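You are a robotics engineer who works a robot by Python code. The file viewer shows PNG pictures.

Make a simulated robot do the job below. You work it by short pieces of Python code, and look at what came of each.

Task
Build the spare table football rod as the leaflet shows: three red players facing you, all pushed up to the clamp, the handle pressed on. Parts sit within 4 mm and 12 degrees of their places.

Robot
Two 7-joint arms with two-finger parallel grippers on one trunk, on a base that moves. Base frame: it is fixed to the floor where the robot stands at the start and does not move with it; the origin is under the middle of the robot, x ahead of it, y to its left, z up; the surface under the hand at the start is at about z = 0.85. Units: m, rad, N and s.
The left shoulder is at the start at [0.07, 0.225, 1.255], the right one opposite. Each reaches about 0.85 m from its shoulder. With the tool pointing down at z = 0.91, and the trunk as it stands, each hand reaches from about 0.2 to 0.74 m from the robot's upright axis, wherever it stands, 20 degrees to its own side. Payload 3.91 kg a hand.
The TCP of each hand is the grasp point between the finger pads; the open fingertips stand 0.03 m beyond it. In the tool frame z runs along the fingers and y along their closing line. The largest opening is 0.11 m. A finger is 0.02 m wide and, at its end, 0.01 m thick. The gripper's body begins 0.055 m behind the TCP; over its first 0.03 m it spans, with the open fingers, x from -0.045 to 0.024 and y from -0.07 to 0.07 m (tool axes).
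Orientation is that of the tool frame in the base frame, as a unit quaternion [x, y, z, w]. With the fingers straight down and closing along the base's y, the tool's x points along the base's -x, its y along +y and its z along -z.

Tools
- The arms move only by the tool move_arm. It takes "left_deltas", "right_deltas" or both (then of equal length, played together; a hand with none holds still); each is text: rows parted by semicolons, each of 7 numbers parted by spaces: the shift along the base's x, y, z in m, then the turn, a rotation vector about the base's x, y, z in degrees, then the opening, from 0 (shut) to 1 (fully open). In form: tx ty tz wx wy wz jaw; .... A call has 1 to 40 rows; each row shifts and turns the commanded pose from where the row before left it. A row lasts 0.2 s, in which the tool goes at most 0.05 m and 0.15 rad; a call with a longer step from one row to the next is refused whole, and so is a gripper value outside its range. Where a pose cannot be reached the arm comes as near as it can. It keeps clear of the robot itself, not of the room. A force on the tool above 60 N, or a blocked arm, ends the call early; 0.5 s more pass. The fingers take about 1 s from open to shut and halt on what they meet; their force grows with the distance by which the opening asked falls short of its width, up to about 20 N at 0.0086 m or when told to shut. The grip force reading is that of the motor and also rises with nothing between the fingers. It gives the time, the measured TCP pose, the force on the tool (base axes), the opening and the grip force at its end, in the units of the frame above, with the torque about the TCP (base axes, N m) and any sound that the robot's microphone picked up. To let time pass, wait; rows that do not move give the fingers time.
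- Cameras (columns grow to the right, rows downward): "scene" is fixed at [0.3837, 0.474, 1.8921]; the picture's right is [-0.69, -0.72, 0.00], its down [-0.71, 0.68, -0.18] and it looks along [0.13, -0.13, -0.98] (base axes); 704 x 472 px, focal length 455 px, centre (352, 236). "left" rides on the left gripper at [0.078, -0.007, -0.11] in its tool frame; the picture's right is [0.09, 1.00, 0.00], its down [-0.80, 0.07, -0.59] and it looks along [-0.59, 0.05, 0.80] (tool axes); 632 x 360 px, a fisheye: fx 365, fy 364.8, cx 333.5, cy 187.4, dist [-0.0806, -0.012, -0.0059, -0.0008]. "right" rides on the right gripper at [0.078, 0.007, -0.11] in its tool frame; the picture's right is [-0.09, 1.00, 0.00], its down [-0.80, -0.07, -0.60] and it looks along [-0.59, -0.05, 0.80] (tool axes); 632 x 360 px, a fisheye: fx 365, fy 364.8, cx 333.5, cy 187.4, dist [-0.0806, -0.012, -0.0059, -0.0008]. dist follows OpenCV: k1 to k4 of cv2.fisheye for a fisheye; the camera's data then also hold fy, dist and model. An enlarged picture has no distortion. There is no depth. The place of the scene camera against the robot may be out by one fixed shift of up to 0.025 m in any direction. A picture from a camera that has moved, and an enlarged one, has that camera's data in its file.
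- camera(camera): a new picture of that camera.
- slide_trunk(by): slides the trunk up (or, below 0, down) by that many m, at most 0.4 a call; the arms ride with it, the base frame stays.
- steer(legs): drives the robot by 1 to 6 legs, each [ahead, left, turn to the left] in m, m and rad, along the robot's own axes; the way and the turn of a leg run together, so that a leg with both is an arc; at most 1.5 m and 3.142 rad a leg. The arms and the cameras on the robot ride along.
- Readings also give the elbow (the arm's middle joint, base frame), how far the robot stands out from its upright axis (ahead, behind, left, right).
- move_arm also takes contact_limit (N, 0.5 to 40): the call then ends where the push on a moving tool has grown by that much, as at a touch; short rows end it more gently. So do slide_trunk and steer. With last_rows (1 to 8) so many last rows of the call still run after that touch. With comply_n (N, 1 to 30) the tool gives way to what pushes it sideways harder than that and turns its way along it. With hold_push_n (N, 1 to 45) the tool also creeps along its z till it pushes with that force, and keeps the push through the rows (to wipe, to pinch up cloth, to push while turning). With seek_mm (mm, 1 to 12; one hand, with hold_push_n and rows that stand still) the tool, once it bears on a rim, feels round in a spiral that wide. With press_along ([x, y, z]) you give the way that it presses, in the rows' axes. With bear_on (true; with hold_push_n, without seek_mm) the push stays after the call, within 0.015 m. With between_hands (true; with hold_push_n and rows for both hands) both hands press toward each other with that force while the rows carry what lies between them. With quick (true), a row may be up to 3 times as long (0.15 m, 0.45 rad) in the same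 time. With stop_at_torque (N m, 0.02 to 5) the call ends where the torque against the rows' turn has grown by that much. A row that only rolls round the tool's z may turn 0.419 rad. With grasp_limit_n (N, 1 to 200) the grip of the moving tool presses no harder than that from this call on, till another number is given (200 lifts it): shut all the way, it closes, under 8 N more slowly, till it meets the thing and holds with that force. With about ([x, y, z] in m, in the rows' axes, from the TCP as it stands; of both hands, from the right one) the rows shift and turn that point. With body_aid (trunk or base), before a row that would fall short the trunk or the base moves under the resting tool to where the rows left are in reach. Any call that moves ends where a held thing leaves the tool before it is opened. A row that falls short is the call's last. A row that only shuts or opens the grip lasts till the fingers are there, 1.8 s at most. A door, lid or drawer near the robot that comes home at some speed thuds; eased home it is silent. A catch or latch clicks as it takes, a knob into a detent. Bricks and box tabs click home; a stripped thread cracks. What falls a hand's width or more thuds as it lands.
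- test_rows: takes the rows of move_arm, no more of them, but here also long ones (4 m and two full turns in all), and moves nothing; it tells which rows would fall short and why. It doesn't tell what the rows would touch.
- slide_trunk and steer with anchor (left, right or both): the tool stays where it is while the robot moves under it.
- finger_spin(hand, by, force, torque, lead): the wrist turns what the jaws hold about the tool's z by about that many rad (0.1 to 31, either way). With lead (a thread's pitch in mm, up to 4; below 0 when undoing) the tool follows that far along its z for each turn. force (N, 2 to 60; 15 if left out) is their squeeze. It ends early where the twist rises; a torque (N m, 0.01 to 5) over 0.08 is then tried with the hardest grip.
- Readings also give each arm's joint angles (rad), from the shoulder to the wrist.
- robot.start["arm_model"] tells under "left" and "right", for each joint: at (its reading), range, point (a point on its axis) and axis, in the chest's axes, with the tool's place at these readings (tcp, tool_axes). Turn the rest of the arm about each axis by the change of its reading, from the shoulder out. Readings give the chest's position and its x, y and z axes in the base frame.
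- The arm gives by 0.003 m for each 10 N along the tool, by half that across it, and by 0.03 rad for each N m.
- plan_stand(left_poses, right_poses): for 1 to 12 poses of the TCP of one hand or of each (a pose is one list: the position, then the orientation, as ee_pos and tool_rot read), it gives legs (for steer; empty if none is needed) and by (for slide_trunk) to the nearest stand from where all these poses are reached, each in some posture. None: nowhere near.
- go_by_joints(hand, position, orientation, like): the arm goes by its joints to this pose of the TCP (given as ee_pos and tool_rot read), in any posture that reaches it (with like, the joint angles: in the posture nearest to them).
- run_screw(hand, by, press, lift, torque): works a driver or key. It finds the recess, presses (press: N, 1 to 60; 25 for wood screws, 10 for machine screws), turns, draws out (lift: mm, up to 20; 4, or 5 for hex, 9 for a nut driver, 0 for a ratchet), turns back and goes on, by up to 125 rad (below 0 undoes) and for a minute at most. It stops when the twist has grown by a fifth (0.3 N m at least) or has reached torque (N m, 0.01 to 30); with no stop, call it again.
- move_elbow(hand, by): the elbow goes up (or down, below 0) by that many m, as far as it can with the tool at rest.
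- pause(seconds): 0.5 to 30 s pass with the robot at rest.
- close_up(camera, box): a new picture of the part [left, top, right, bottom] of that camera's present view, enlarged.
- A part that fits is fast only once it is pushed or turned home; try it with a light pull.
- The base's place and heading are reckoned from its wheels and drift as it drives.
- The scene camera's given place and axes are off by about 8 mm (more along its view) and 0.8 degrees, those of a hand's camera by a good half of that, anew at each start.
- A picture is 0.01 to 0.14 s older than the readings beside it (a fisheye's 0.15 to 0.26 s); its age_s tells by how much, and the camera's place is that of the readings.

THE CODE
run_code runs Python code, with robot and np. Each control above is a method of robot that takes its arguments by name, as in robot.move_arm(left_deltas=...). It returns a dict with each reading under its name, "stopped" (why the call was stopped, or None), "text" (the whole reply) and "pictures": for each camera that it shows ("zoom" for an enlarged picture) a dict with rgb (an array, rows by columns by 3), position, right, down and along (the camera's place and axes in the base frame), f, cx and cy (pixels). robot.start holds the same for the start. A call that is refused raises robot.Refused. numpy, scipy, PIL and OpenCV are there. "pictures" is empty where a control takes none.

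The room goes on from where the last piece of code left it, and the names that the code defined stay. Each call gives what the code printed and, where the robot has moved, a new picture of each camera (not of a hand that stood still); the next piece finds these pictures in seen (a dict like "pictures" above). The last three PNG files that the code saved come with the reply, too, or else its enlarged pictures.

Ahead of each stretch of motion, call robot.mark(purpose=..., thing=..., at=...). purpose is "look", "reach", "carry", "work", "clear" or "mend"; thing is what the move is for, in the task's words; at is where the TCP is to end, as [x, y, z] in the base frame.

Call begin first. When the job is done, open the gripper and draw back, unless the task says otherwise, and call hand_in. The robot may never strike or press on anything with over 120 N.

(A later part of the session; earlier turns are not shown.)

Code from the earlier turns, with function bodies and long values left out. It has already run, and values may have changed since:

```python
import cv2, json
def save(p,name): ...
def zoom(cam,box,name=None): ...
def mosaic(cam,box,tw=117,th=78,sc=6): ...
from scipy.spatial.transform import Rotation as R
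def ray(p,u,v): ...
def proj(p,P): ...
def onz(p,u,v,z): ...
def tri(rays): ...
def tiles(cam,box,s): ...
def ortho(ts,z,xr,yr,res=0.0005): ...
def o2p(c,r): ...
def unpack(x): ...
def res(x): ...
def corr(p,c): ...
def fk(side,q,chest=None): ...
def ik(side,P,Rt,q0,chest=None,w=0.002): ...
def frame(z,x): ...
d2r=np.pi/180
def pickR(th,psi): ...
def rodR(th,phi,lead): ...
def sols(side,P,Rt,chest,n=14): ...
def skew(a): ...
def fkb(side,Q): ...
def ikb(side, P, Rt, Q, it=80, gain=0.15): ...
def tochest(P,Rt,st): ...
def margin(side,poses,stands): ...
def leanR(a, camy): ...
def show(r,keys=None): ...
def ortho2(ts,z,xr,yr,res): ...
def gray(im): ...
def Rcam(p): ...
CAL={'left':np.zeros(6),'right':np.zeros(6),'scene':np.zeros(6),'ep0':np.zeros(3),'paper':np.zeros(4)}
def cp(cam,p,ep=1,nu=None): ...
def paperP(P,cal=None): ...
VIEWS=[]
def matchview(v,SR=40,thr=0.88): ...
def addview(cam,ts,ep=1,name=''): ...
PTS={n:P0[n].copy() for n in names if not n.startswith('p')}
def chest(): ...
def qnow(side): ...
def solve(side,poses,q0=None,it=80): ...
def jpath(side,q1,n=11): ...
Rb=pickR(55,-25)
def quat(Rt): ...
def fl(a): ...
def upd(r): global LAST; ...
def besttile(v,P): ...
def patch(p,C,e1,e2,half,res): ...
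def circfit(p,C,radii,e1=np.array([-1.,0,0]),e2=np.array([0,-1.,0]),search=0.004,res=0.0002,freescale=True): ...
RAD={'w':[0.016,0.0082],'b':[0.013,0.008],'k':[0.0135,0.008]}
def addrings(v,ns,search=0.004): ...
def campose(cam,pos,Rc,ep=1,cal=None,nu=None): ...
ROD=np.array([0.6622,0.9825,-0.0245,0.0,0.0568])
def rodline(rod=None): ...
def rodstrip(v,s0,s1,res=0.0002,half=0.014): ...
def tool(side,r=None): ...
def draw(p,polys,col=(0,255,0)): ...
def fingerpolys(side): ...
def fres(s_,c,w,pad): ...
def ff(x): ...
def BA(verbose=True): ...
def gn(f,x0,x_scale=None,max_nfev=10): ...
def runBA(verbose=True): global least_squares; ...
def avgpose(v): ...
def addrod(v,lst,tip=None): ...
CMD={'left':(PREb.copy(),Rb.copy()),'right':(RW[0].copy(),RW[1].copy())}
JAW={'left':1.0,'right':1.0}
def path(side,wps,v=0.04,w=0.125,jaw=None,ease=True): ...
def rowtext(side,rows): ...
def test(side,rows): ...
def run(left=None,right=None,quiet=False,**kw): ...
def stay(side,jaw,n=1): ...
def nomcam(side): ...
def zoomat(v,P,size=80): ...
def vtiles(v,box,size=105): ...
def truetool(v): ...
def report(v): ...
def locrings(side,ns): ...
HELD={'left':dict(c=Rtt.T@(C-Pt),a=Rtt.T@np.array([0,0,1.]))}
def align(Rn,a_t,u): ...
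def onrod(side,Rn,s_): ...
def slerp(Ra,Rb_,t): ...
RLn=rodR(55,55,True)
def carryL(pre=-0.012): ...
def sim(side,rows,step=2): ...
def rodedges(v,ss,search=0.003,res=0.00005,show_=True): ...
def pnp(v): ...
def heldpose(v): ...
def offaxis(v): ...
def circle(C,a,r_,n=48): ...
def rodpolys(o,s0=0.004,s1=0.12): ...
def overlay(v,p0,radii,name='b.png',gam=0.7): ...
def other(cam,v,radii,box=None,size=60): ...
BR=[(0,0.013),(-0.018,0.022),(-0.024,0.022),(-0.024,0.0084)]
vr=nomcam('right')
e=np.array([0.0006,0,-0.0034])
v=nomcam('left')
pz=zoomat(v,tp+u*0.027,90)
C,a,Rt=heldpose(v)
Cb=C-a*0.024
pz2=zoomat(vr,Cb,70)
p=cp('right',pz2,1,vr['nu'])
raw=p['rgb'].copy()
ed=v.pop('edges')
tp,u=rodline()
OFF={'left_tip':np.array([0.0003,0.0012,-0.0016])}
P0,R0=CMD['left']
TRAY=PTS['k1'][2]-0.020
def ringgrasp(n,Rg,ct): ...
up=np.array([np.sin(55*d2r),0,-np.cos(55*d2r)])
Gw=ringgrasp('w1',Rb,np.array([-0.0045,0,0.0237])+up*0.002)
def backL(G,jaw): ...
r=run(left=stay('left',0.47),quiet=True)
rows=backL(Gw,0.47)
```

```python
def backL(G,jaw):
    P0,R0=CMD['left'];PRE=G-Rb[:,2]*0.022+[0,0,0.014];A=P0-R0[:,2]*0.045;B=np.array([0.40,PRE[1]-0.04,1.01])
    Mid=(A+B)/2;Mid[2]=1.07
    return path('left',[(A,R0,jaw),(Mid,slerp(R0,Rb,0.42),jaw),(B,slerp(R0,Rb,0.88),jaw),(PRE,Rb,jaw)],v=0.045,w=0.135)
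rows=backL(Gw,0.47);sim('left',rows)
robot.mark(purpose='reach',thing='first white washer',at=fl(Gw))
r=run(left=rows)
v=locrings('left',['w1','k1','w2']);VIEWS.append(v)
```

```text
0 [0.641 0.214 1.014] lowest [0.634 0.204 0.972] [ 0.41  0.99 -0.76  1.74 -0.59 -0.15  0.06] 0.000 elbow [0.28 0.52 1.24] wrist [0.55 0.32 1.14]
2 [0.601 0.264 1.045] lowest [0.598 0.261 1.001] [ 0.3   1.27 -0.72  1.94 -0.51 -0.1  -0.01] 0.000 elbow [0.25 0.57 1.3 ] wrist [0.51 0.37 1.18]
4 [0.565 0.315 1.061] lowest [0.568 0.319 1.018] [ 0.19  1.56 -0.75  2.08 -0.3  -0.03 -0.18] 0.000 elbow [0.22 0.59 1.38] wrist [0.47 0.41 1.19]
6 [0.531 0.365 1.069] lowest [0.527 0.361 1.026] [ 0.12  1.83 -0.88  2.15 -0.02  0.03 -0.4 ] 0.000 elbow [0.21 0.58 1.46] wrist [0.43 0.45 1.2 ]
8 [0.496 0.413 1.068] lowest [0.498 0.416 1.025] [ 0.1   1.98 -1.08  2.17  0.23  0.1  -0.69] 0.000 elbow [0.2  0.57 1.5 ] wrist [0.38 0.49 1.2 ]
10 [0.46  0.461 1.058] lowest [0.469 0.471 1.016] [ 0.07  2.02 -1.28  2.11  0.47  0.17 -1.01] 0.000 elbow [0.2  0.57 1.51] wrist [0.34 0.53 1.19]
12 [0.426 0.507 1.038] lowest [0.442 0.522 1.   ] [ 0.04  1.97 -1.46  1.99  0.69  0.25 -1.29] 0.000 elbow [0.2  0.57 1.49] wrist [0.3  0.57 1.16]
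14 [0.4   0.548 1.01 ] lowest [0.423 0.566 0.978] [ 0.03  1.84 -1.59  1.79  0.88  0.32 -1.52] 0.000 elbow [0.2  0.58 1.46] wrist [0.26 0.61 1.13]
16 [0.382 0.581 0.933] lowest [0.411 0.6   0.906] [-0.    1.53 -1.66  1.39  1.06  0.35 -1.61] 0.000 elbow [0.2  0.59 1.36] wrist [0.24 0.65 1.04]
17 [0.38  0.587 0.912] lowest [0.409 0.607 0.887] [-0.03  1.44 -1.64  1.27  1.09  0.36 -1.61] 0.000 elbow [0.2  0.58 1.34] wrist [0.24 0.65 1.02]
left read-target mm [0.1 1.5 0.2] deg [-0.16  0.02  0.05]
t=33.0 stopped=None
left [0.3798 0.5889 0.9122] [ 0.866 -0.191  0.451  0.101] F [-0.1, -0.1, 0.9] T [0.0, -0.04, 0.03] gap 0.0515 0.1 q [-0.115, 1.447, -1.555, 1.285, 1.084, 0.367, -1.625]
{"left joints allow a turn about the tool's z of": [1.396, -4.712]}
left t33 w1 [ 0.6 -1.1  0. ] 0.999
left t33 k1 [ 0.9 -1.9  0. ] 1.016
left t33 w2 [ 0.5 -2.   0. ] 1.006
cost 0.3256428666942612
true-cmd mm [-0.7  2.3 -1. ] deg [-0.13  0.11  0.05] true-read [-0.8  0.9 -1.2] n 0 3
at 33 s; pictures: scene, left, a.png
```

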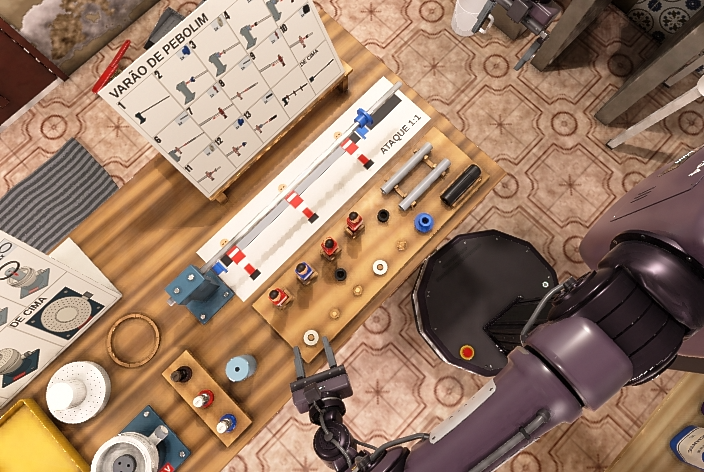

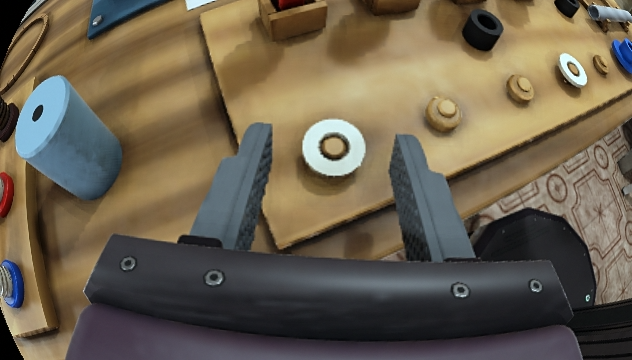

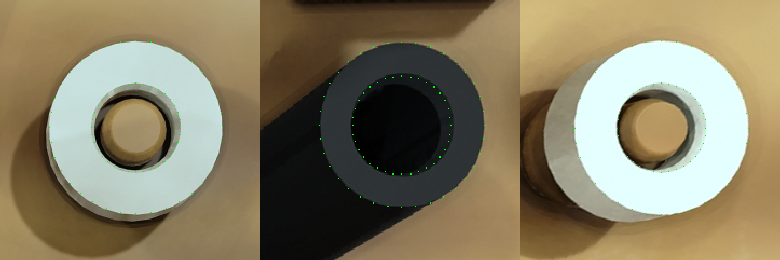

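```python
def finish(side,v,G,Rg,jaw=None,vv=0.014,lim=6):
    Pt,Rtt=truetool(v);err=Pt-CMD[side][0]
    r=run(**{side:path(side,[(G-err,Rg,JAW[side] if jaw is None else jaw)],v=vv)},contact_limit=lim,quiet=True)
    print('F',r[side+'_wrist_force'],r['stopped'])
    if r['stopped'] is None:
        r=run(**{side:stay(side,0.0,1)});print('mean force',r.get(side+'_mean force'))
    return r
def inhand(side,n,others,radii=None):
    v=nomcam(side)
    for m in [n]+others:
        dist=np.linalg.norm(PTS[m]-v['pos']);zoomat(v,PTS[m],int(np.clip(365*0.055/dist,60,140)))
    ov=addrings(v,others,0.006);print(pnp(v));Pt,Rtt=report(v)
    p=besttile(v,PTS[n]);C,k,ov2=circfit(p,PTS[n],radii or RAD[n[0]]);print('part moved',(C-PTS[n])*1e3,k)
    HELD[side]=dict(c=Rtt.T@(C-Pt),a=Rtt.T@np.array([0,0,1.]));print(HELD[side])
    save(np.hstack([ov,ov2]),'a.png');save(v['tiles'][0],'b.png');return v
RAD={'w':[0.016,0.0083],'b':[0.013,0.0083],'k':[0.0137,0.0083]}
r=finish('left',v,Gw,Rb)
v=inhand('left','w1',['k1','w2'])
```

```text
left read-target mm [ 0.2  0.6 -1.3] deg [-0.26  0.04 -0.01]
{"left joints allow a turn about the tool's z of": [1.396, -4.712]}
F [0.3, 0.3, -0.6] None
left read-target mm [-0.   0.3 -0.8] deg [-0.06 -0.01  0.1 ]
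t=35.8 stopped=None
left [0.3967 0.5778 0.8855] [ 0.866 -0.191  0.451  0.1  ] F [-1.1, -0.6, 1.5] T [0.02, -0.06, -0.01] gap 0.0307 20.2 q [-0.075, 1.374, -1.529, 1.232, 1.007, 0.37, -1.653]
{"left joints allow a turn about the tool's z of": [1.396, -4.712]}
mean force [0.14, 0.2, 0.35]
left t36 k1 [-0.6 -1.2  0. ] 0.995
left t36 w2 [-0.6 -1.   0. ] 0.999
0.3882234239058668
true-cmd mm [-0.7  1.7 -1.7] deg [-0.03  0.12  0.1 ] true-read [-0.7  1.4 -0.9] n 0 2
part moved [-0.1026 -0.5409  0.    ] 0.9881035242275207
{'c': array([-0.0022, -0.0001,  0.0221]), 'a': array([ 0.8182,  0.0014, -0.575 ])}
at 36 s; pictures: scene, left, a.png, b.png
```

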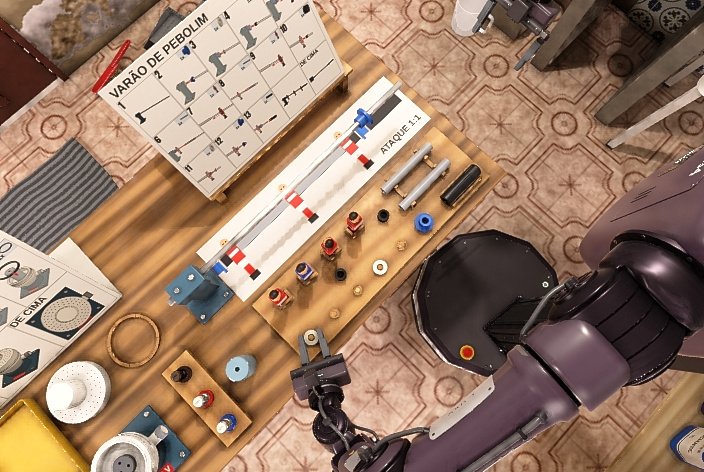

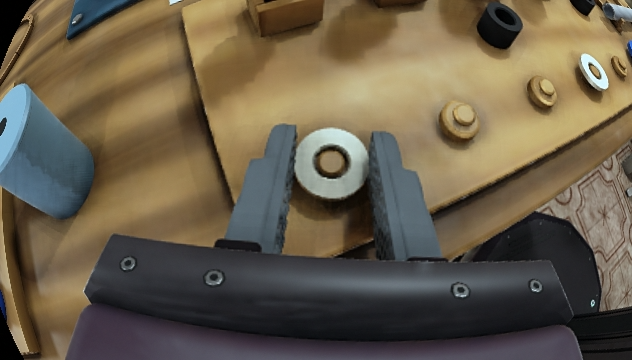

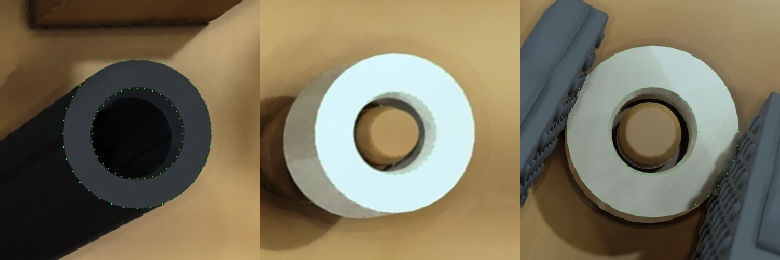

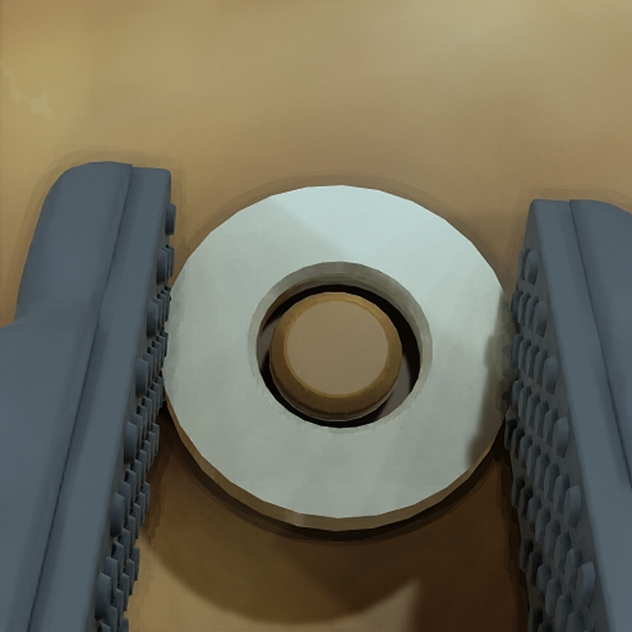

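```python
HELD['left']['c']=np.array([-0.0025,0,0.0224])
def carryL(pre=-0.012):
    Pp,Rp=onrod('left',RLn,pre);Pp=Pp-OFF['left_tip'];P0,R0=CMD['left']
    return path('left',[(P0+[0,0,0.025],R0),(np.array([min(P0[0]+0.01,0.43),P0[1]-0.06,1.02]),slerp(R0,Rp,0.2)),(np.array([0.53,0.21,1.06]),slerp(R0,Rp,0.7)),(Pp+[-0.025,-0.008,0.04],Rp),(Pp,Rp)],v=0.045,w=0.135),Pp
rows,Pp=carryL();test('left',rows)
robot.mark(purpose='carry',thing='first white washer',at=fl(onrod('left',RLn,0.075)[0]))
r=run(left=rows)
def checklead(radii):
    v=nomcam('left');tp,u=rodline()
    pz=zoomat(v,tp-u*0.008,100);zoomat(v,tp+u*0.04,120);zoomat(v,tp+u*0.07,140)
    im=rodedges(v,[0.012,0.02,0.03,0.04,0.05,0.06]);save(im,'a.png')
    print(pnp(v));report(v);e,s_=offaxis(v);overlay(v,pz,radii);return v,e,s_
v,e,s_=checklead([(0,0.016),(0,0.0084)])
```

```text
19 rows: every row is in reach
left read-target mm [-1.4 -0.5 -0.7] deg [ 0.07  0.01 -0.21]
t=40.5 stopped=None
left [0.6532 0.0565 0.9971] [0.701 0.587 0.004 0.406] F [0.2, -0.8, -0.2] T [0.02, -0.01, 0.02] gap 0.0307 20.0 q [0.534, 0.576, -0.888, 1.602, -0.555, -0.468, -0.005]
{"left joints allow a turn about the tool's z of": [4.014, -2.967]}
s 0.012 mid 0.02 width 14.25 (exp 14.09)
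s 0.020 mid 0.02 width 14.25 (exp 14.09)
s 0.030 mid 0.05 width 14.20 (exp 14.09)
s 0.040 mid 0.07 width 14.15 (exp 14.09)
s 0.050 mid 0.02 width 14.25 (exp 14.09)
s 0.060 mid 0.02 width 14.25 (exp 14.09)
0.6715183386268249
true-cmd mm [-0.7 -0.4 -1.8] deg [ 0.01  0.03 -0.15] true-read [ 0.7  0.1 -1.1] n 0 0
front face s=-13.6 mm, off axis [-1.08 -0.03 -0.19] tilt deg [ 0.01  0.   -0.15]
at 40 s; pictures: scene, left, a.png, b.png
```

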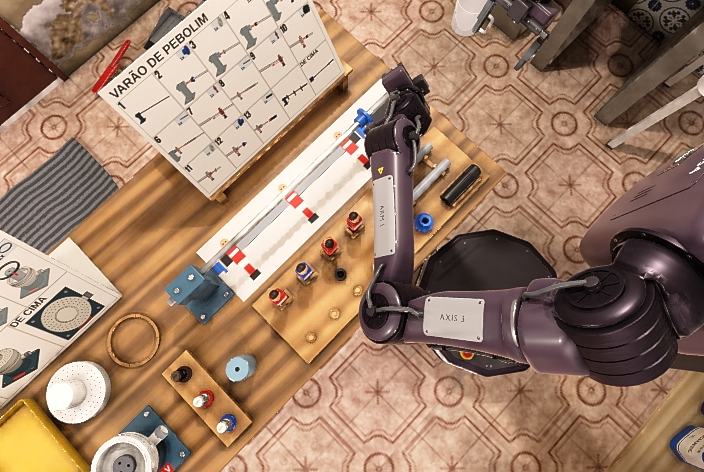

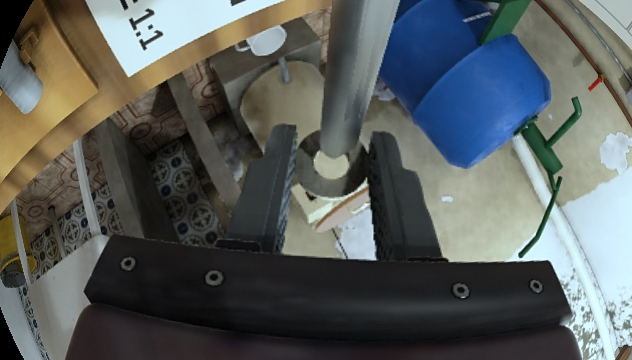

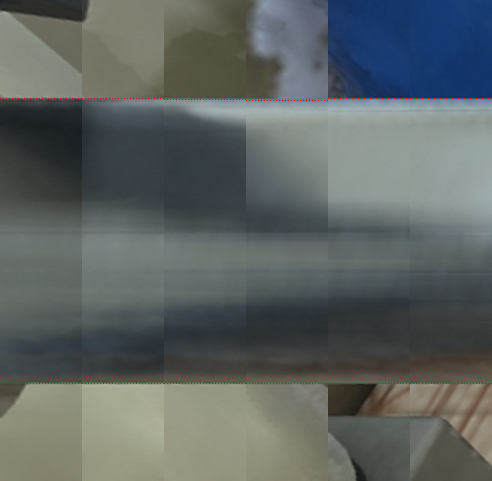

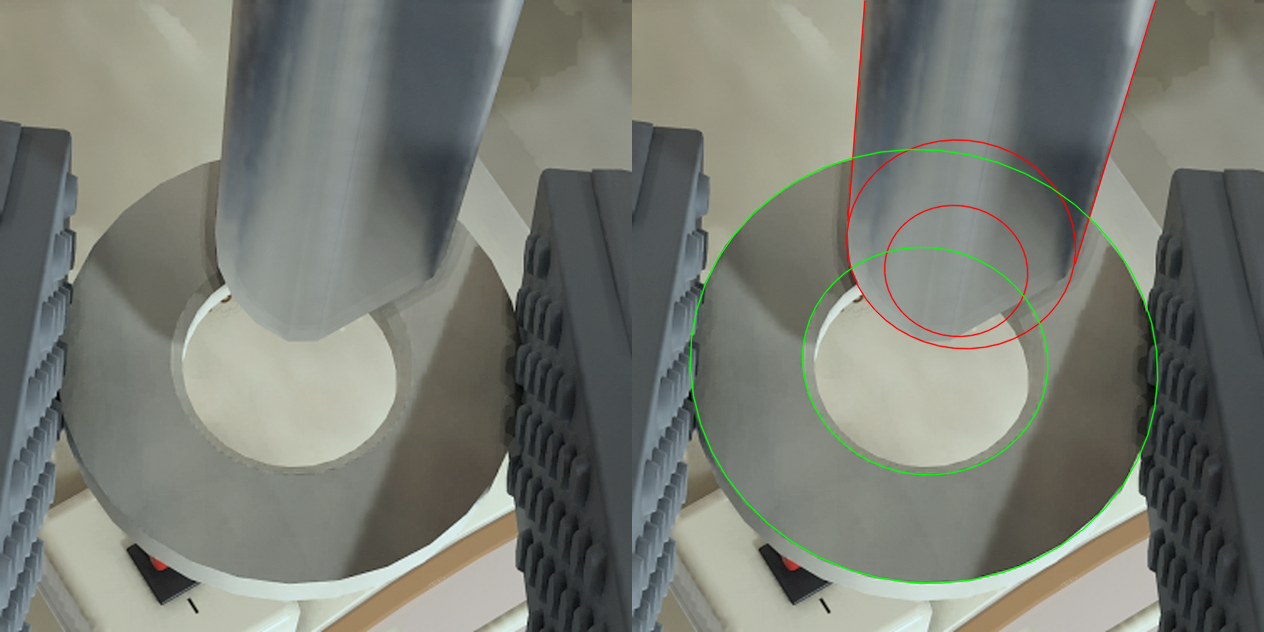

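```python
def thread(side,e,s_now,s_end,lim=8,step=0.005,Rn=None):
    tp,u=rodline();P0,R0=CMD[side];n=int(np.ceil((s_end-s_now)/step));ds=(s_end-s_now)/n
    rows=[(P0-e+u*ds*i,R0 if Rn is None else Rn,0.0) for i in range(1,n+1)]
    r=run(**{side:rows},contact_limit=lim);return r
robot.mark(purpose='work',thing='first white washer',at=fl(CMD['left'][0]-e+u*(0.075-s_)))
r=thread('left',e,s_,0.075)
v=nomcam('left');pz=zoomat(v,tp+u*0.075,110);overlay(v,pz,[(0,0.016),(0,0.0084)])
```

```text
left read-target mm [ 1.7 -0.6  0.2] deg [ 0.09  0.16 -0.26]
t=44.6 stopped=None
left [0.6552 0.145  0.9982] [0.701 0.587 0.003 0.405] F [-2.6, 0.3, 1.1] T [-0.01, 0.01, -0.07] gap 0.0307 19.7 q [0.463, 0.784, -0.799, 1.667, -0.6, -0.304, 0.009]
{"left joints allow a turn about the tool's z of": [3.84, -3.84]}
at 45 s; pictures: scene, left, b.png
```

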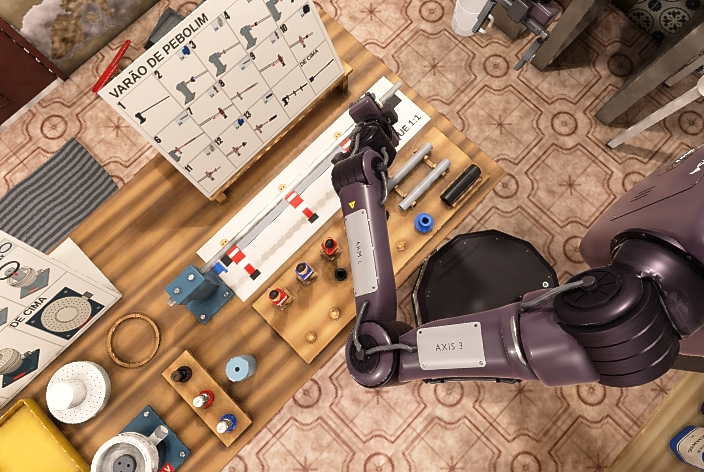

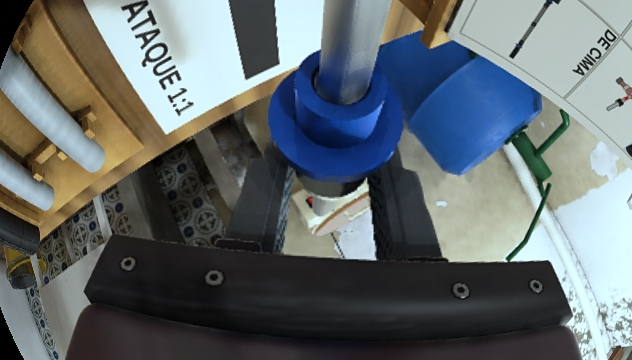

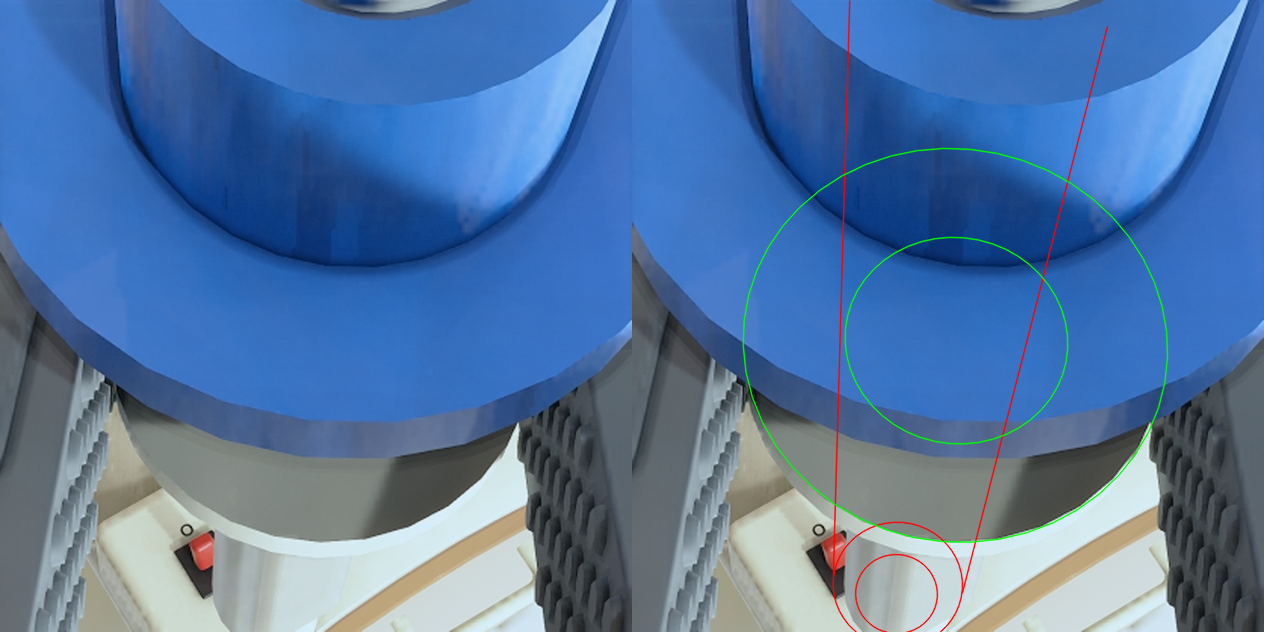

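```python
P0,R0=CMD['left']
robot.mark(purpose='clear',thing='first white washer',at=fl(P0-R0[:,2]*0.045))
r=run(left=stay('left',0.45),quiet=True)
Gk=PTS['k1']+[0,0,-0.003]-Rb[:,2]*0.021
def backL(G,jaw,away=None):
    P0,R0=CMD['left'];PRE=G-Rb[:,2]*0.022+[0,0,0.014];A=P0-R0[:,2]*0.02+np.array([-0.018,0,0.026]);B=np.array([PRE[0]-0.005,PRE[1]-0.035,1.0])
    Mid=(A+B)/2+[-0.02,-0.02,0];Mid[2]=1.065
    return path('left',[(A,R0,jaw),(Mid,slerp(R0,Rb,0.45),jaw),(B,slerp(R0,Rb,0.9),jaw),(PRE,Rb,jaw)],v=0.045,w=0.135)
rows=backL(Gk,0.45);test('left',rows);sim('left',rows,1)
```

```text
left read-target mm [0.7 1.2 0.3] deg [ 0.09  0.16 -0.26]
{"left joints allow a turn about the tool's z of": [3.84, -3.84]}
18 rows: every row is in reach
0 [0.642 0.15  1.017] lowest [0.635 0.14  0.975] [ 0.45  0.83 -0.78  1.74 -0.62 -0.32  0.06] 0.000 elbow [0.3  0.49 1.21] wrist [0.55 0.26 1.14]
1 [0.618 0.161 1.041] lowest [0.612 0.154 0.998] [ 0.42  0.94 -0.76  1.89 -0.63 -0.34  0.1 ] 0.000 elbow [0.29 0.51 1.23] wrist [0.53 0.27 1.17]
2 [0.598 0.174 1.048] lowest [0.594 0.171 1.005] [ 0.39  1.03 -0.77  1.99 -0.61 -0.36  0.02] 0.000 elbow [0.28 0.53 1.25] wrist [0.5  0.28 1.18]
3 [0.579 0.189 1.054] lowest [0.578 0.189 1.011] [ 0.36  1.13 -0.77  2.07 -0.57 -0.37 -0.07] 0.000 elbow [0.26 0.55 1.27] wrist [0.48 0.29 1.19]
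4 [0.561 0.204 1.059] lowest [0.564 0.208 1.015] [ 0.32  1.23 -0.78  2.15 -0.51 -0.38 -0.17] 0.000 elbow [0.25 0.56 1.29] wrist [0.46 0.3  1.19]
5 [0.545 0.22  1.062] lowest [0.551 0.228 1.019] [ 0.28  1.33 -0.79  2.22 -0.43 -0.39 -0.29] 0.000 elbow [0.24 0.57 1.32] wrist [0.44 0.31 1.2 ]
6 [0.529 0.238 1.064] lowest [0.525 0.234 1.021] [ 0.23  1.44 -0.81  2.28 -0.32 -0.38 -0.42] 0.000 elbow [0.23 0.58 1.35] wrist [0.42 0.32 1.2 ]
7 [0.514 0.255 1.065] lowest [0.513 0.255 1.021] [ 0.18  1.55 -0.85  2.32 -0.2  -0.37 -0.56] 0.000 elbow [0.22 0.59 1.38] wrist [0.41 0.34 1.2 ]
8 [0.5   0.274 1.065] lowest [0.502 0.277 1.021] [ 0.14  1.66 -0.9   2.36 -0.05 -0.35 -0.72] 0.000 elbow [0.22 0.59 1.41] wrist [0.39 0.35 1.2 ]
9 [0.485 0.294 1.061] lowest [0.49  0.301 1.019] [ 0.09  1.75 -0.98  2.38  0.11 -0.32 -0.91] 0.000 elbow [0.21 0.58 1.43] wrist [0.37 0.37 1.19]
10 [0.47  0.317 1.055] lowest [0.479 0.327 1.014] [ 0.04  1.82 -1.07  2.37  0.28 -0.27 -1.1 ] 0.000 elbow [0.21 0.58 1.45] wrist [0.35 0.39 1.18]
11 [0.456 0.34  1.046] lowest [0.468 0.353 1.007] [-0.    1.85 -1.16  2.35  0.42 -0.21 -1.29] 0.000 elbow [0.21 0.58 1.46] wrist [0.33 0.41 1.17]
12 [0.443 0.363 1.035] lowest [0.459 0.378 0.998] [-0.04  1.85 -1.23  2.3   0.55 -0.15 -1.47] 0.000 elbow [0.21 0.58 1.46] wrist [0.32 0.43 1.16]
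13 [0.434 0.385 1.021] lowest [0.454 0.402 0.987] [-0.06  1.83 -1.29  2.23  0.64 -0.08 -1.62] 0.000 elbow [0.21 0.58 1.45] wrist [0.3  0.45 1.14]
14 [0.43  0.405 1.006] lowest [0.453 0.423 0.974] [-0.08  1.78 -1.33  2.15  0.71 -0.03 -1.75] 0.000 elbow [0.21 0.58 1.44] wrist [0.29 0.47 1.12]
15 [0.43  0.425 0.976] lowest [0.457 0.444 0.947] [-0.09  1.68 -1.35  2.    0.75  0.03 -1.87] 0.000 elbow [0.21 0.59 1.41] wrist [0.29 0.49 1.09]
16 [0.432 0.44  0.934] lowest [0.461 0.459 0.908] [-0.1   1.54 -1.35  1.83  0.76  0.09 -1.94] 0.000 elbow [0.21 0.59 1.37] wrist [0.29 0.51 1.04]
17 [0.434 0.446 0.914] lowest [0.464 0.466 0.888] [-0.09  1.47 -1.35  1.73  0.76  0.12 -1.97] 0.000 elbow [0.2  0.58 1.35] wrist [0.29 0.51 1.02]
at 46 s; pictures: scene, left
```

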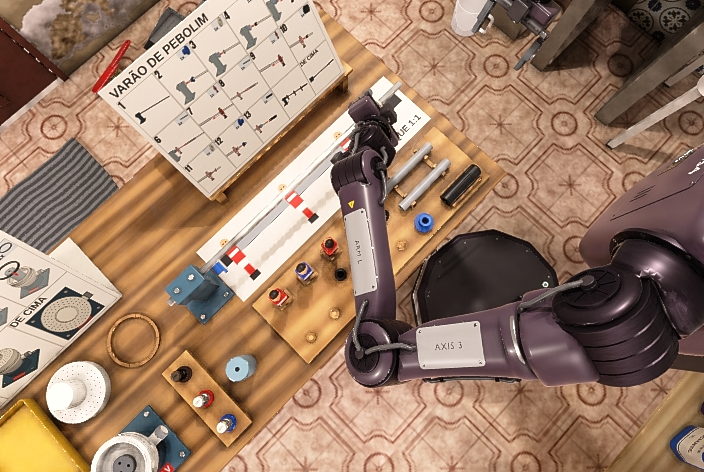

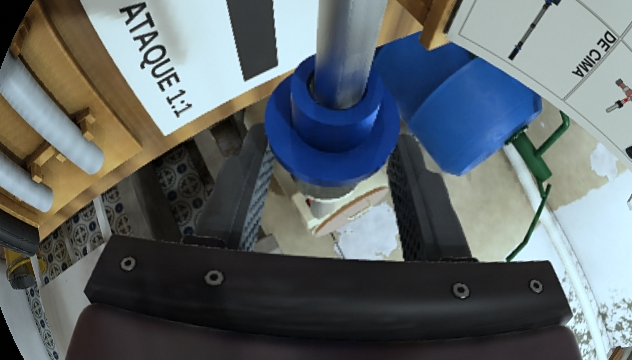

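```python
robot.mark(purpose='reach',thing='first black bumper',at=fl(Gk))
r=run(left=rows)
v=locrings('left',['k1','w2','k2','b2']);VIEWS.append(v)
```

```text
left read-target mm [-0.   1.4 -0.6] deg [0.27 0.08 0.01]
t=49.6 stopped=None
left [0.4344 0.4479 0.9129] [ 0.867 -0.193  0.45   0.098] F [0.3, -1.1, 0.6] T [-0.01, -0.04, -0.03] gap 0.0498 0.1 q [-0.18, 1.473, -1.26, 1.742, 0.757, 0.113, -1.988]
{"left joints allow a turn about the tool's z of": [1.047, -4.887]}
left t50 k1 [ 1.3 -0.9  0. ] 0.990
left t50 w2 [ 1.3 -1.   0. ] 0.998
left t50 k2 [ 1.6 -1.4  0. ] 0.996
left t50 b2 [ 1.3 -1.4  0. ] 1.008
cost 0.5342023328035976
true-cmd mm [-2.2  1.8 -1.8] deg [0.23 0.17 0.05] true-read [-2.1  0.3 -1.2] n 0 4
at 50 s; pictures: scene, left, a.png
```

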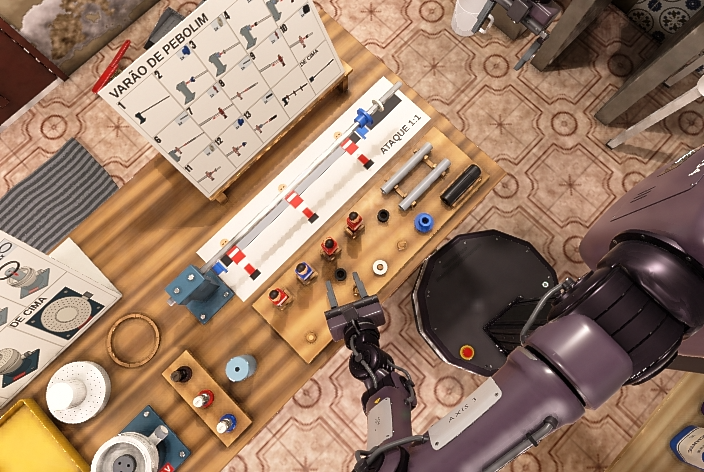

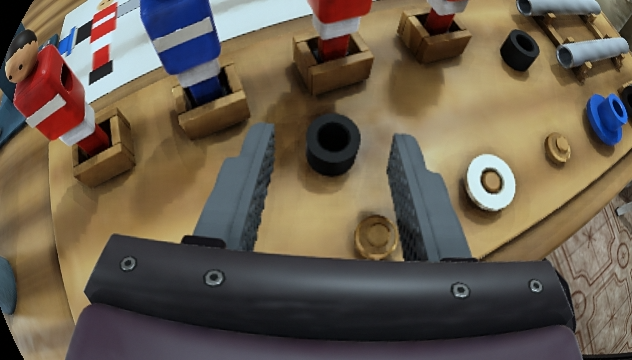

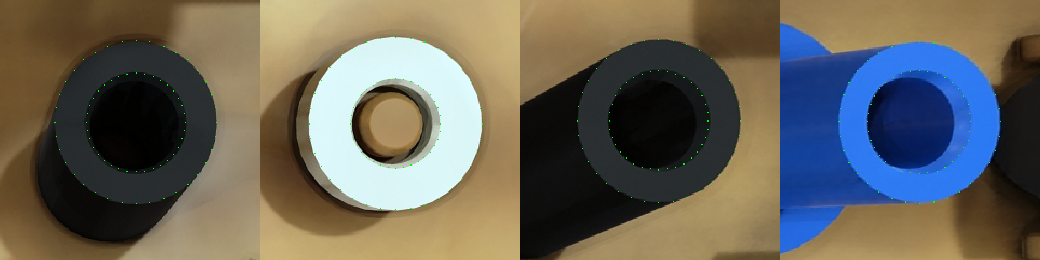

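```python
vk=v;vtiles(vk,[0,0,480,190],105)
RAD['k']=[0.0135,0.0083]
r=finish('left',v,Gk,Rb)
v=inhand('left','k1',['w2','k2','b2'])
```

```text
left read-target mm [0.7 0.4 1.2] deg [0.24 0.19 0.1 ]
{"left joints allow a turn about the tool's z of": [1.047, -5.061]}
F [0.4, 0.0, 0.7] None
left read-target mm [0.4 0.5 1.3] deg [ 0.04 -0.03  0.15]
t=52.9 stopped=None
left [0.4533 0.4375 0.89  ] [ 0.866 -0.191  0.451  0.099] F [0.0, 0.3, 3.9] T [-0.03, 0.0, -0.01] gap 0.025 20.0 q [-0.133, 1.377, -1.229, 1.656, 0.679, 0.119, -2.002]
{"left joints allow a turn about the tool's z of": [1.047, -5.061]}
mean force [0.32, -0.24, 0.18]
left t53 w2 [ 0.  -2.2  0. ] 0.998
left t53 k2 [ 0.3 -3.   0. ] 1.011
0.8256984798362842
true-cmd mm [ 0.4  1.1 -1. ] deg [0.06 0.07 0.22] true-read [ 0.   0.6 -2.3] n 0 2
part moved [-0.3318  0.7096  0.    ] 1.000901083276177
{'c': array([-0.    ,  0.    ,  0.0171]), 'a': array([ 0.8183, -0.0005, -0.5748])}
at 53 s; pictures: scene, left, a.png, b.png
```

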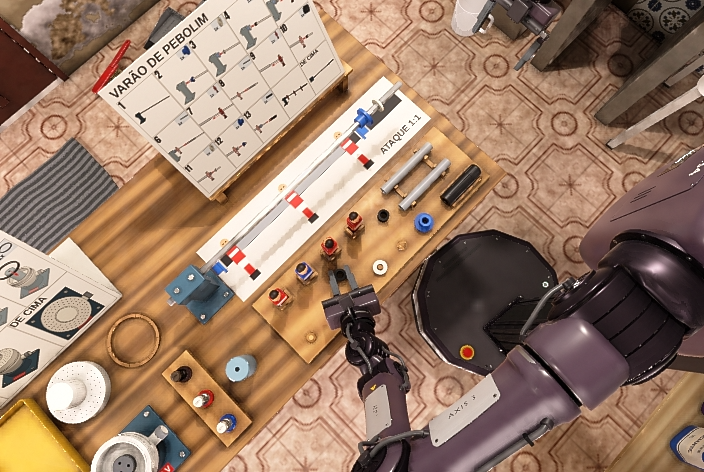

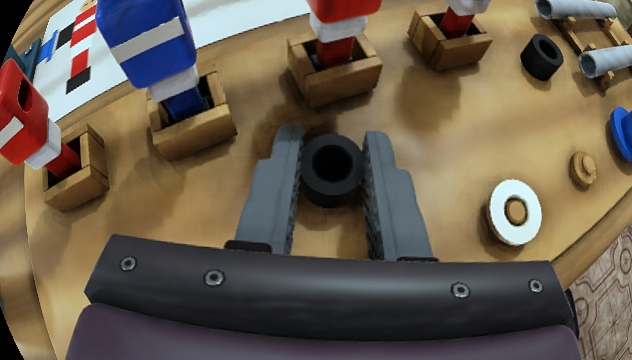

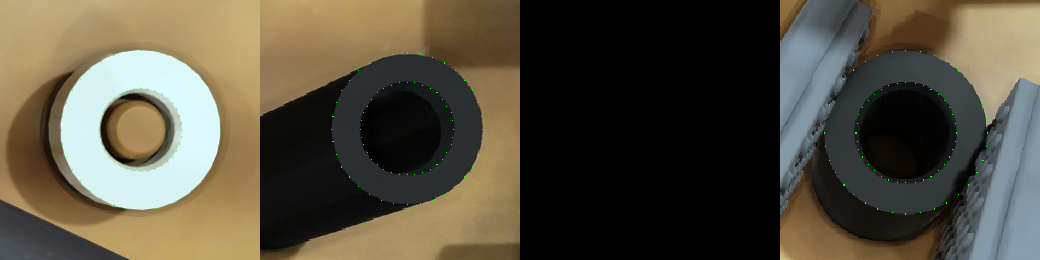

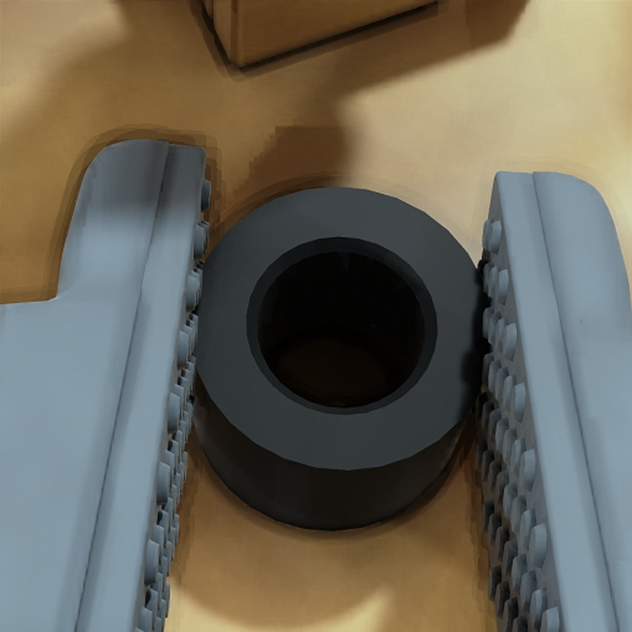

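```python
vk2=v;vtiles(vk2,[0,0,480,190],105)
OFF['left_tip']=np.array([-0.0001,0.0004,-0.0017])
Pp,Rp=onrod('left',RLn,-0.012);Pp=Pp-OFF['left_tip'];P0,R0=CMD['left']
rows=path('left',[(P0+[-0.006,0,0.025],R0),(np.array([0.44,0.385,1.02]),slerp(R0,Rp,0.2)),(np.array([0.53,0.2,1.06]),slerp(R0,Rp,0.7)),(Pp+[-0.025,-0.008,0.04],Rp),(Pp,Rp)],v=0.045,w=0.135)
test('left',rows)
robot.mark(purpose='carry',thing='first black bumper',at=fl(onrod('left',RLn,0.042)[0]))
r=run(left=rows)
v,e,s_=checklead([(0,0.0135),(0,0.0083),(-0.02,0.0135)])
```

```text
18 rows: every row is in reach
left read-target mm [ 2.1 -3.5  0. ] deg [-0.05  0.01 -0.06]
t=57.1 stopped=None
left [0.6589 0.0493 0.9956] [0.7   0.587 0.004 0.406] F [-0.1, 0.7, -0.1] T [0.02, -0.01, 0.03] gap 0.0251 19.5 q [0.513, 0.531, -0.846, 1.569, -0.571, -0.48, -0.047]
{"left joints allow a turn about the tool's z of": [4.014, -2.793]}
s 0.012 mid -0.20 width 14.30 (exp 14.11)
s 0.020 mid -0.23 width 14.35 (exp 14.11)
s 0.030 mid -0.20 width 14.40 (exp 14.11)
s 0.040 mid -0.20 width 14.30 (exp 14.11)
s 0.050 mid -0.40 width 14.00 (exp 14.11)
s 0.060 mid 2.30 width 14.80 (exp 14.11)
30.860697580409532
true-cmd mm [ 1.1 -3.5 -1.3] deg [-0.11  0.05 -0.07] true-read [-1.   0.  -1.4] n 0 0
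front face s=-15.9 mm, off axis [1.07 0.03 0.37] tilt deg [-0.11 -0.   -0.07]
at 57 s; pictures: scene, left, a.png, b.png
```

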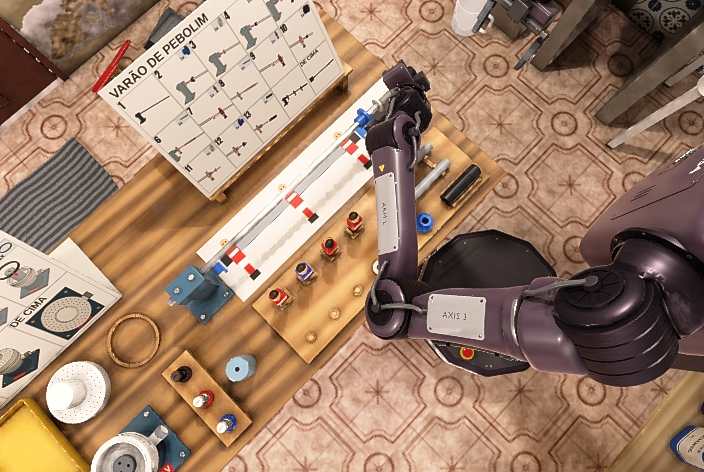

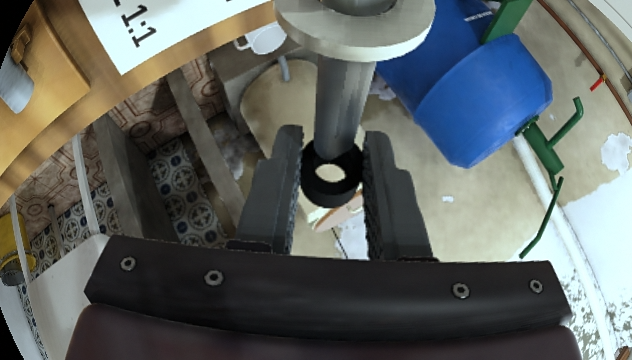

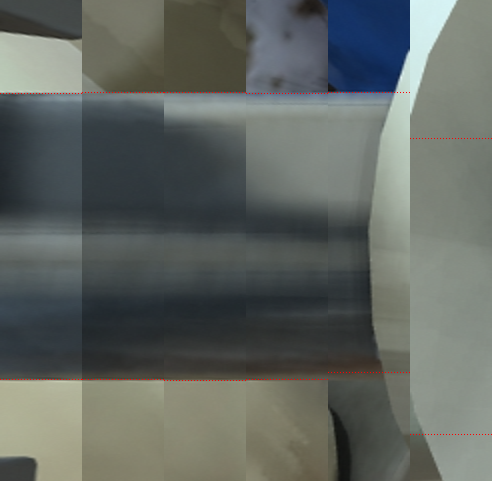

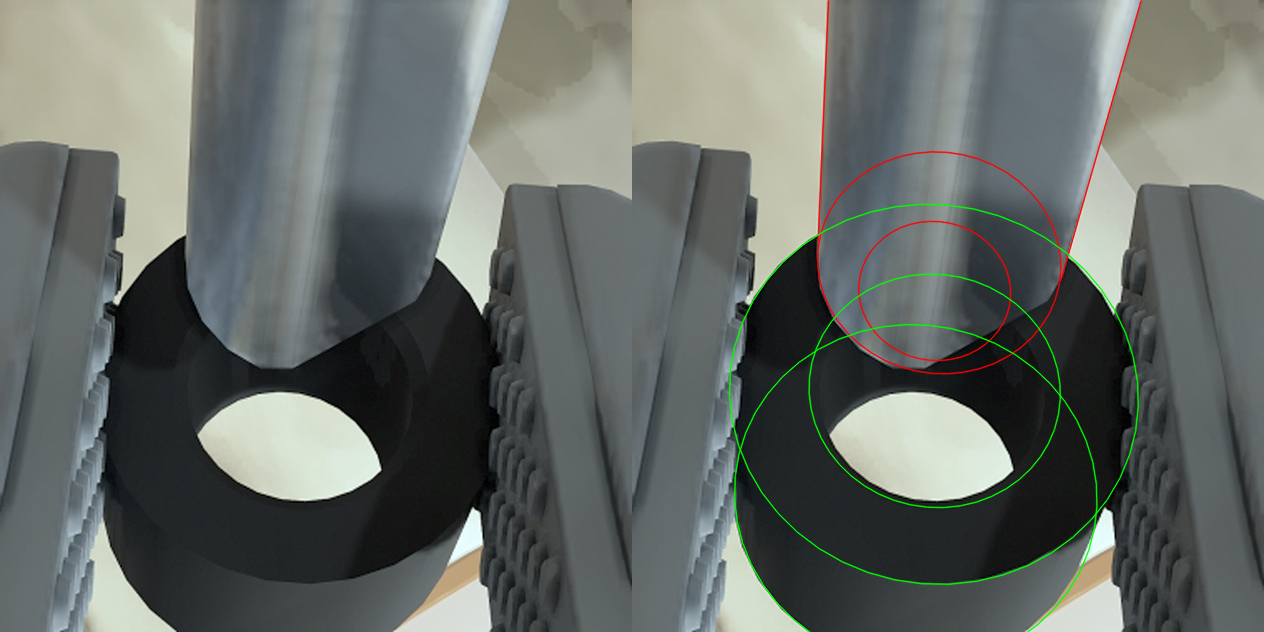

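```python
v['edges']=[a for a in v['edges'] if a[0]<0.045];pnp(v);e,s_=offaxis(v)
robot.mark(purpose='work',thing='first black bumper',at=fl(CMD['left'][0]-e+u*(0.044-s_)))
r=thread('left',e,s_,0.044)
runBA(False)
for n in ('h1','hb','h2','h3'): print(n,PTS[n])
print(CAL)
a=besttile(vk,PTS['h1']+[0,0,-0.03]);save(a,'a.png')
```

```text
front face s=-15.9 mm, off axis [1.08 0.03 0.35] tilt deg [-0.1  -0.   -0.08]
left read-target mm [ 0.9 -1.4 -0. ] deg [-0.05  0.01 -0.06]
t=59.9 stopped=None
left [0.6552 0.1113 0.9952] [0.7   0.587 0.004 0.406] F [-2.0, -1.8, 3.4] T [-0.04, -0.02, -0.01] gap 0.0251 19.8 q [0.457, 0.677, -0.782, 1.63, -0.609, -0.377, -0.033]
{"left joints allow a turn about the tool's z of": [3.84, -3.665]}
h1 [0.5186 0.5595 0.9688]
hb [0.5206 0.484  0.9682]
h2 [0.521  0.4086 0.9674]
h3 [0.5238 0.3332 0.9691]
{'left': array([ 0.0005, -0.0023,  0.0015,  0.0033, -0.0011, -0.0001]), 'right': array([ 0.0018,  0.0034,  0.005 , -0.0011, -0.0053, -0.0063]), 'scene': array([-0.0011,  0.0137,  0.0044, -0.0005,  0.0005,  0.0008]), 'ep0': array([ 0.0005, -0.0002, -0.0027]), 'paper': array([ 0.0041, -0.0003, -0.0021, -0.0007]), 'ep2': array([ 0.0002, -0.0021, -0.0016])}
at 60 s; pictures: scene, left, a.png
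```

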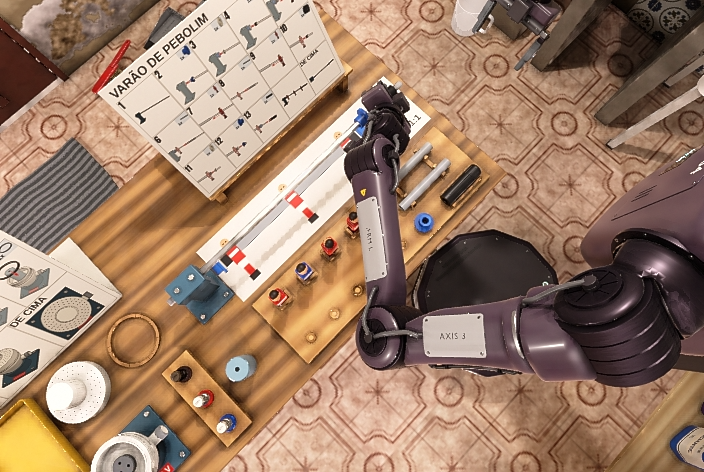

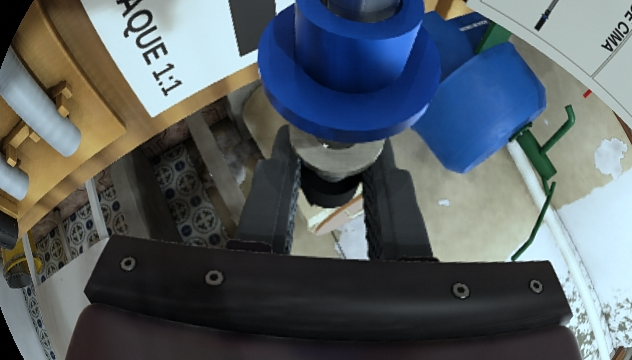

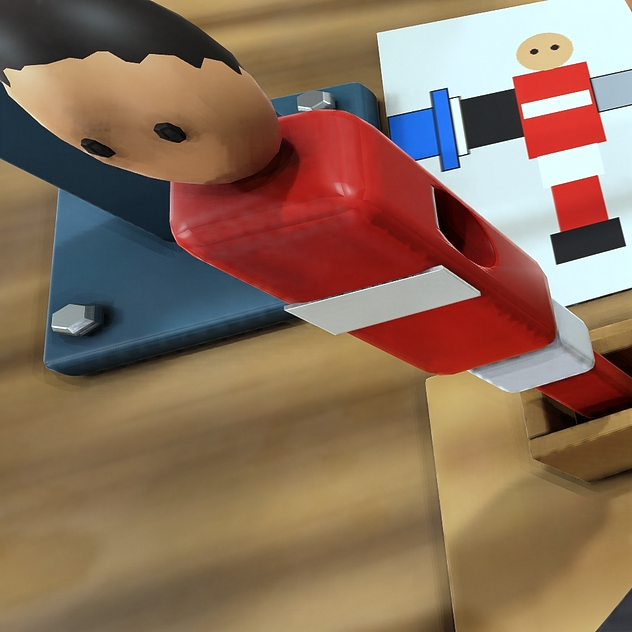

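```python
YAW=np.arctan(0.0248);Rz=R.from_euler('z',YAW).as_matrix()
PD=0.012
def playerpolys(C,Rp):
    # Rp columns: back direction, rod direction, up
    L=[]
    for sy in (-1,1):
        L.append([(-PD,sy*0.014,-0.026),(PD,sy*0.014,-0.026),(PD,sy*0.014,0.02),(-PD,sy*0.014,0.02),(-PD,sy*0.014,-0.026)])
        L.append([(0.0078*np.cos(t),sy*0.014,min(0.0078*np.sin(t),0.006)) for t in np.linspace(0,2*np.pi,33)])
    L.append([(-PD-0.0008,a,b) for a,b in [(-0.013,-0.004),(0.013,-0.004),(0.013,0.004),(-0.013,0.004),(-0.013,-0.004)]])
    return [np.array(l)@Rp.T+C for l in L]
PL={n:np.array([PTS[n][0],PTS[n][1],0.9380]) for n in ('h1','hb','h2','h3')}
PLR={n:Rz for n in PL};PLR['h2']=Rz@np.diag([-1,-1,1.])
def pview(v,n,size=420):
    p=besttile(v,PL[n])
    if p is None: return np.zeros((size,size,3),np.uint8)
    # virtual pinhole camera looking at the player
    o=p['position'];al=PL[n]-o;D=np.linalg.norm(al);al/=D;rt=np.cross(al,[0.2,0,1]);rt/=np.linalg.norm(rt);dn=np.cross(al,rt)
    q=dict(position=o,right=rt,down=dn,along=al,f=size*D/0.07,cx=size/2,cy=size/2)
    g=(np.arange(size)+0.5-size/2)/q['f'];A,B=np.meshgrid(g,g);uv=proj(p,o+al+A.reshape(-1,1)*rt+B.reshape(-1,1)*dn).reshape(size,size,2).astype(np.float32)-0.5
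    q['rgb']=cv2.remap(p['rgb'],uv[...,0],uv[...,1],cv2.INTER_LINEAR)
    return draw(q,playerpolys(PL[n],PLR[n]))
save(np.vstack([np.hstack([pview(w_,n) for w_ in (VIEWS[0],VIEWS[1],VIEWS[2],vk if n=='h1' else VIEWS[3])]) for n in ('h1','h2','h3')]),'a.png')
```

```text
at 60 s; pictures: a.png
```

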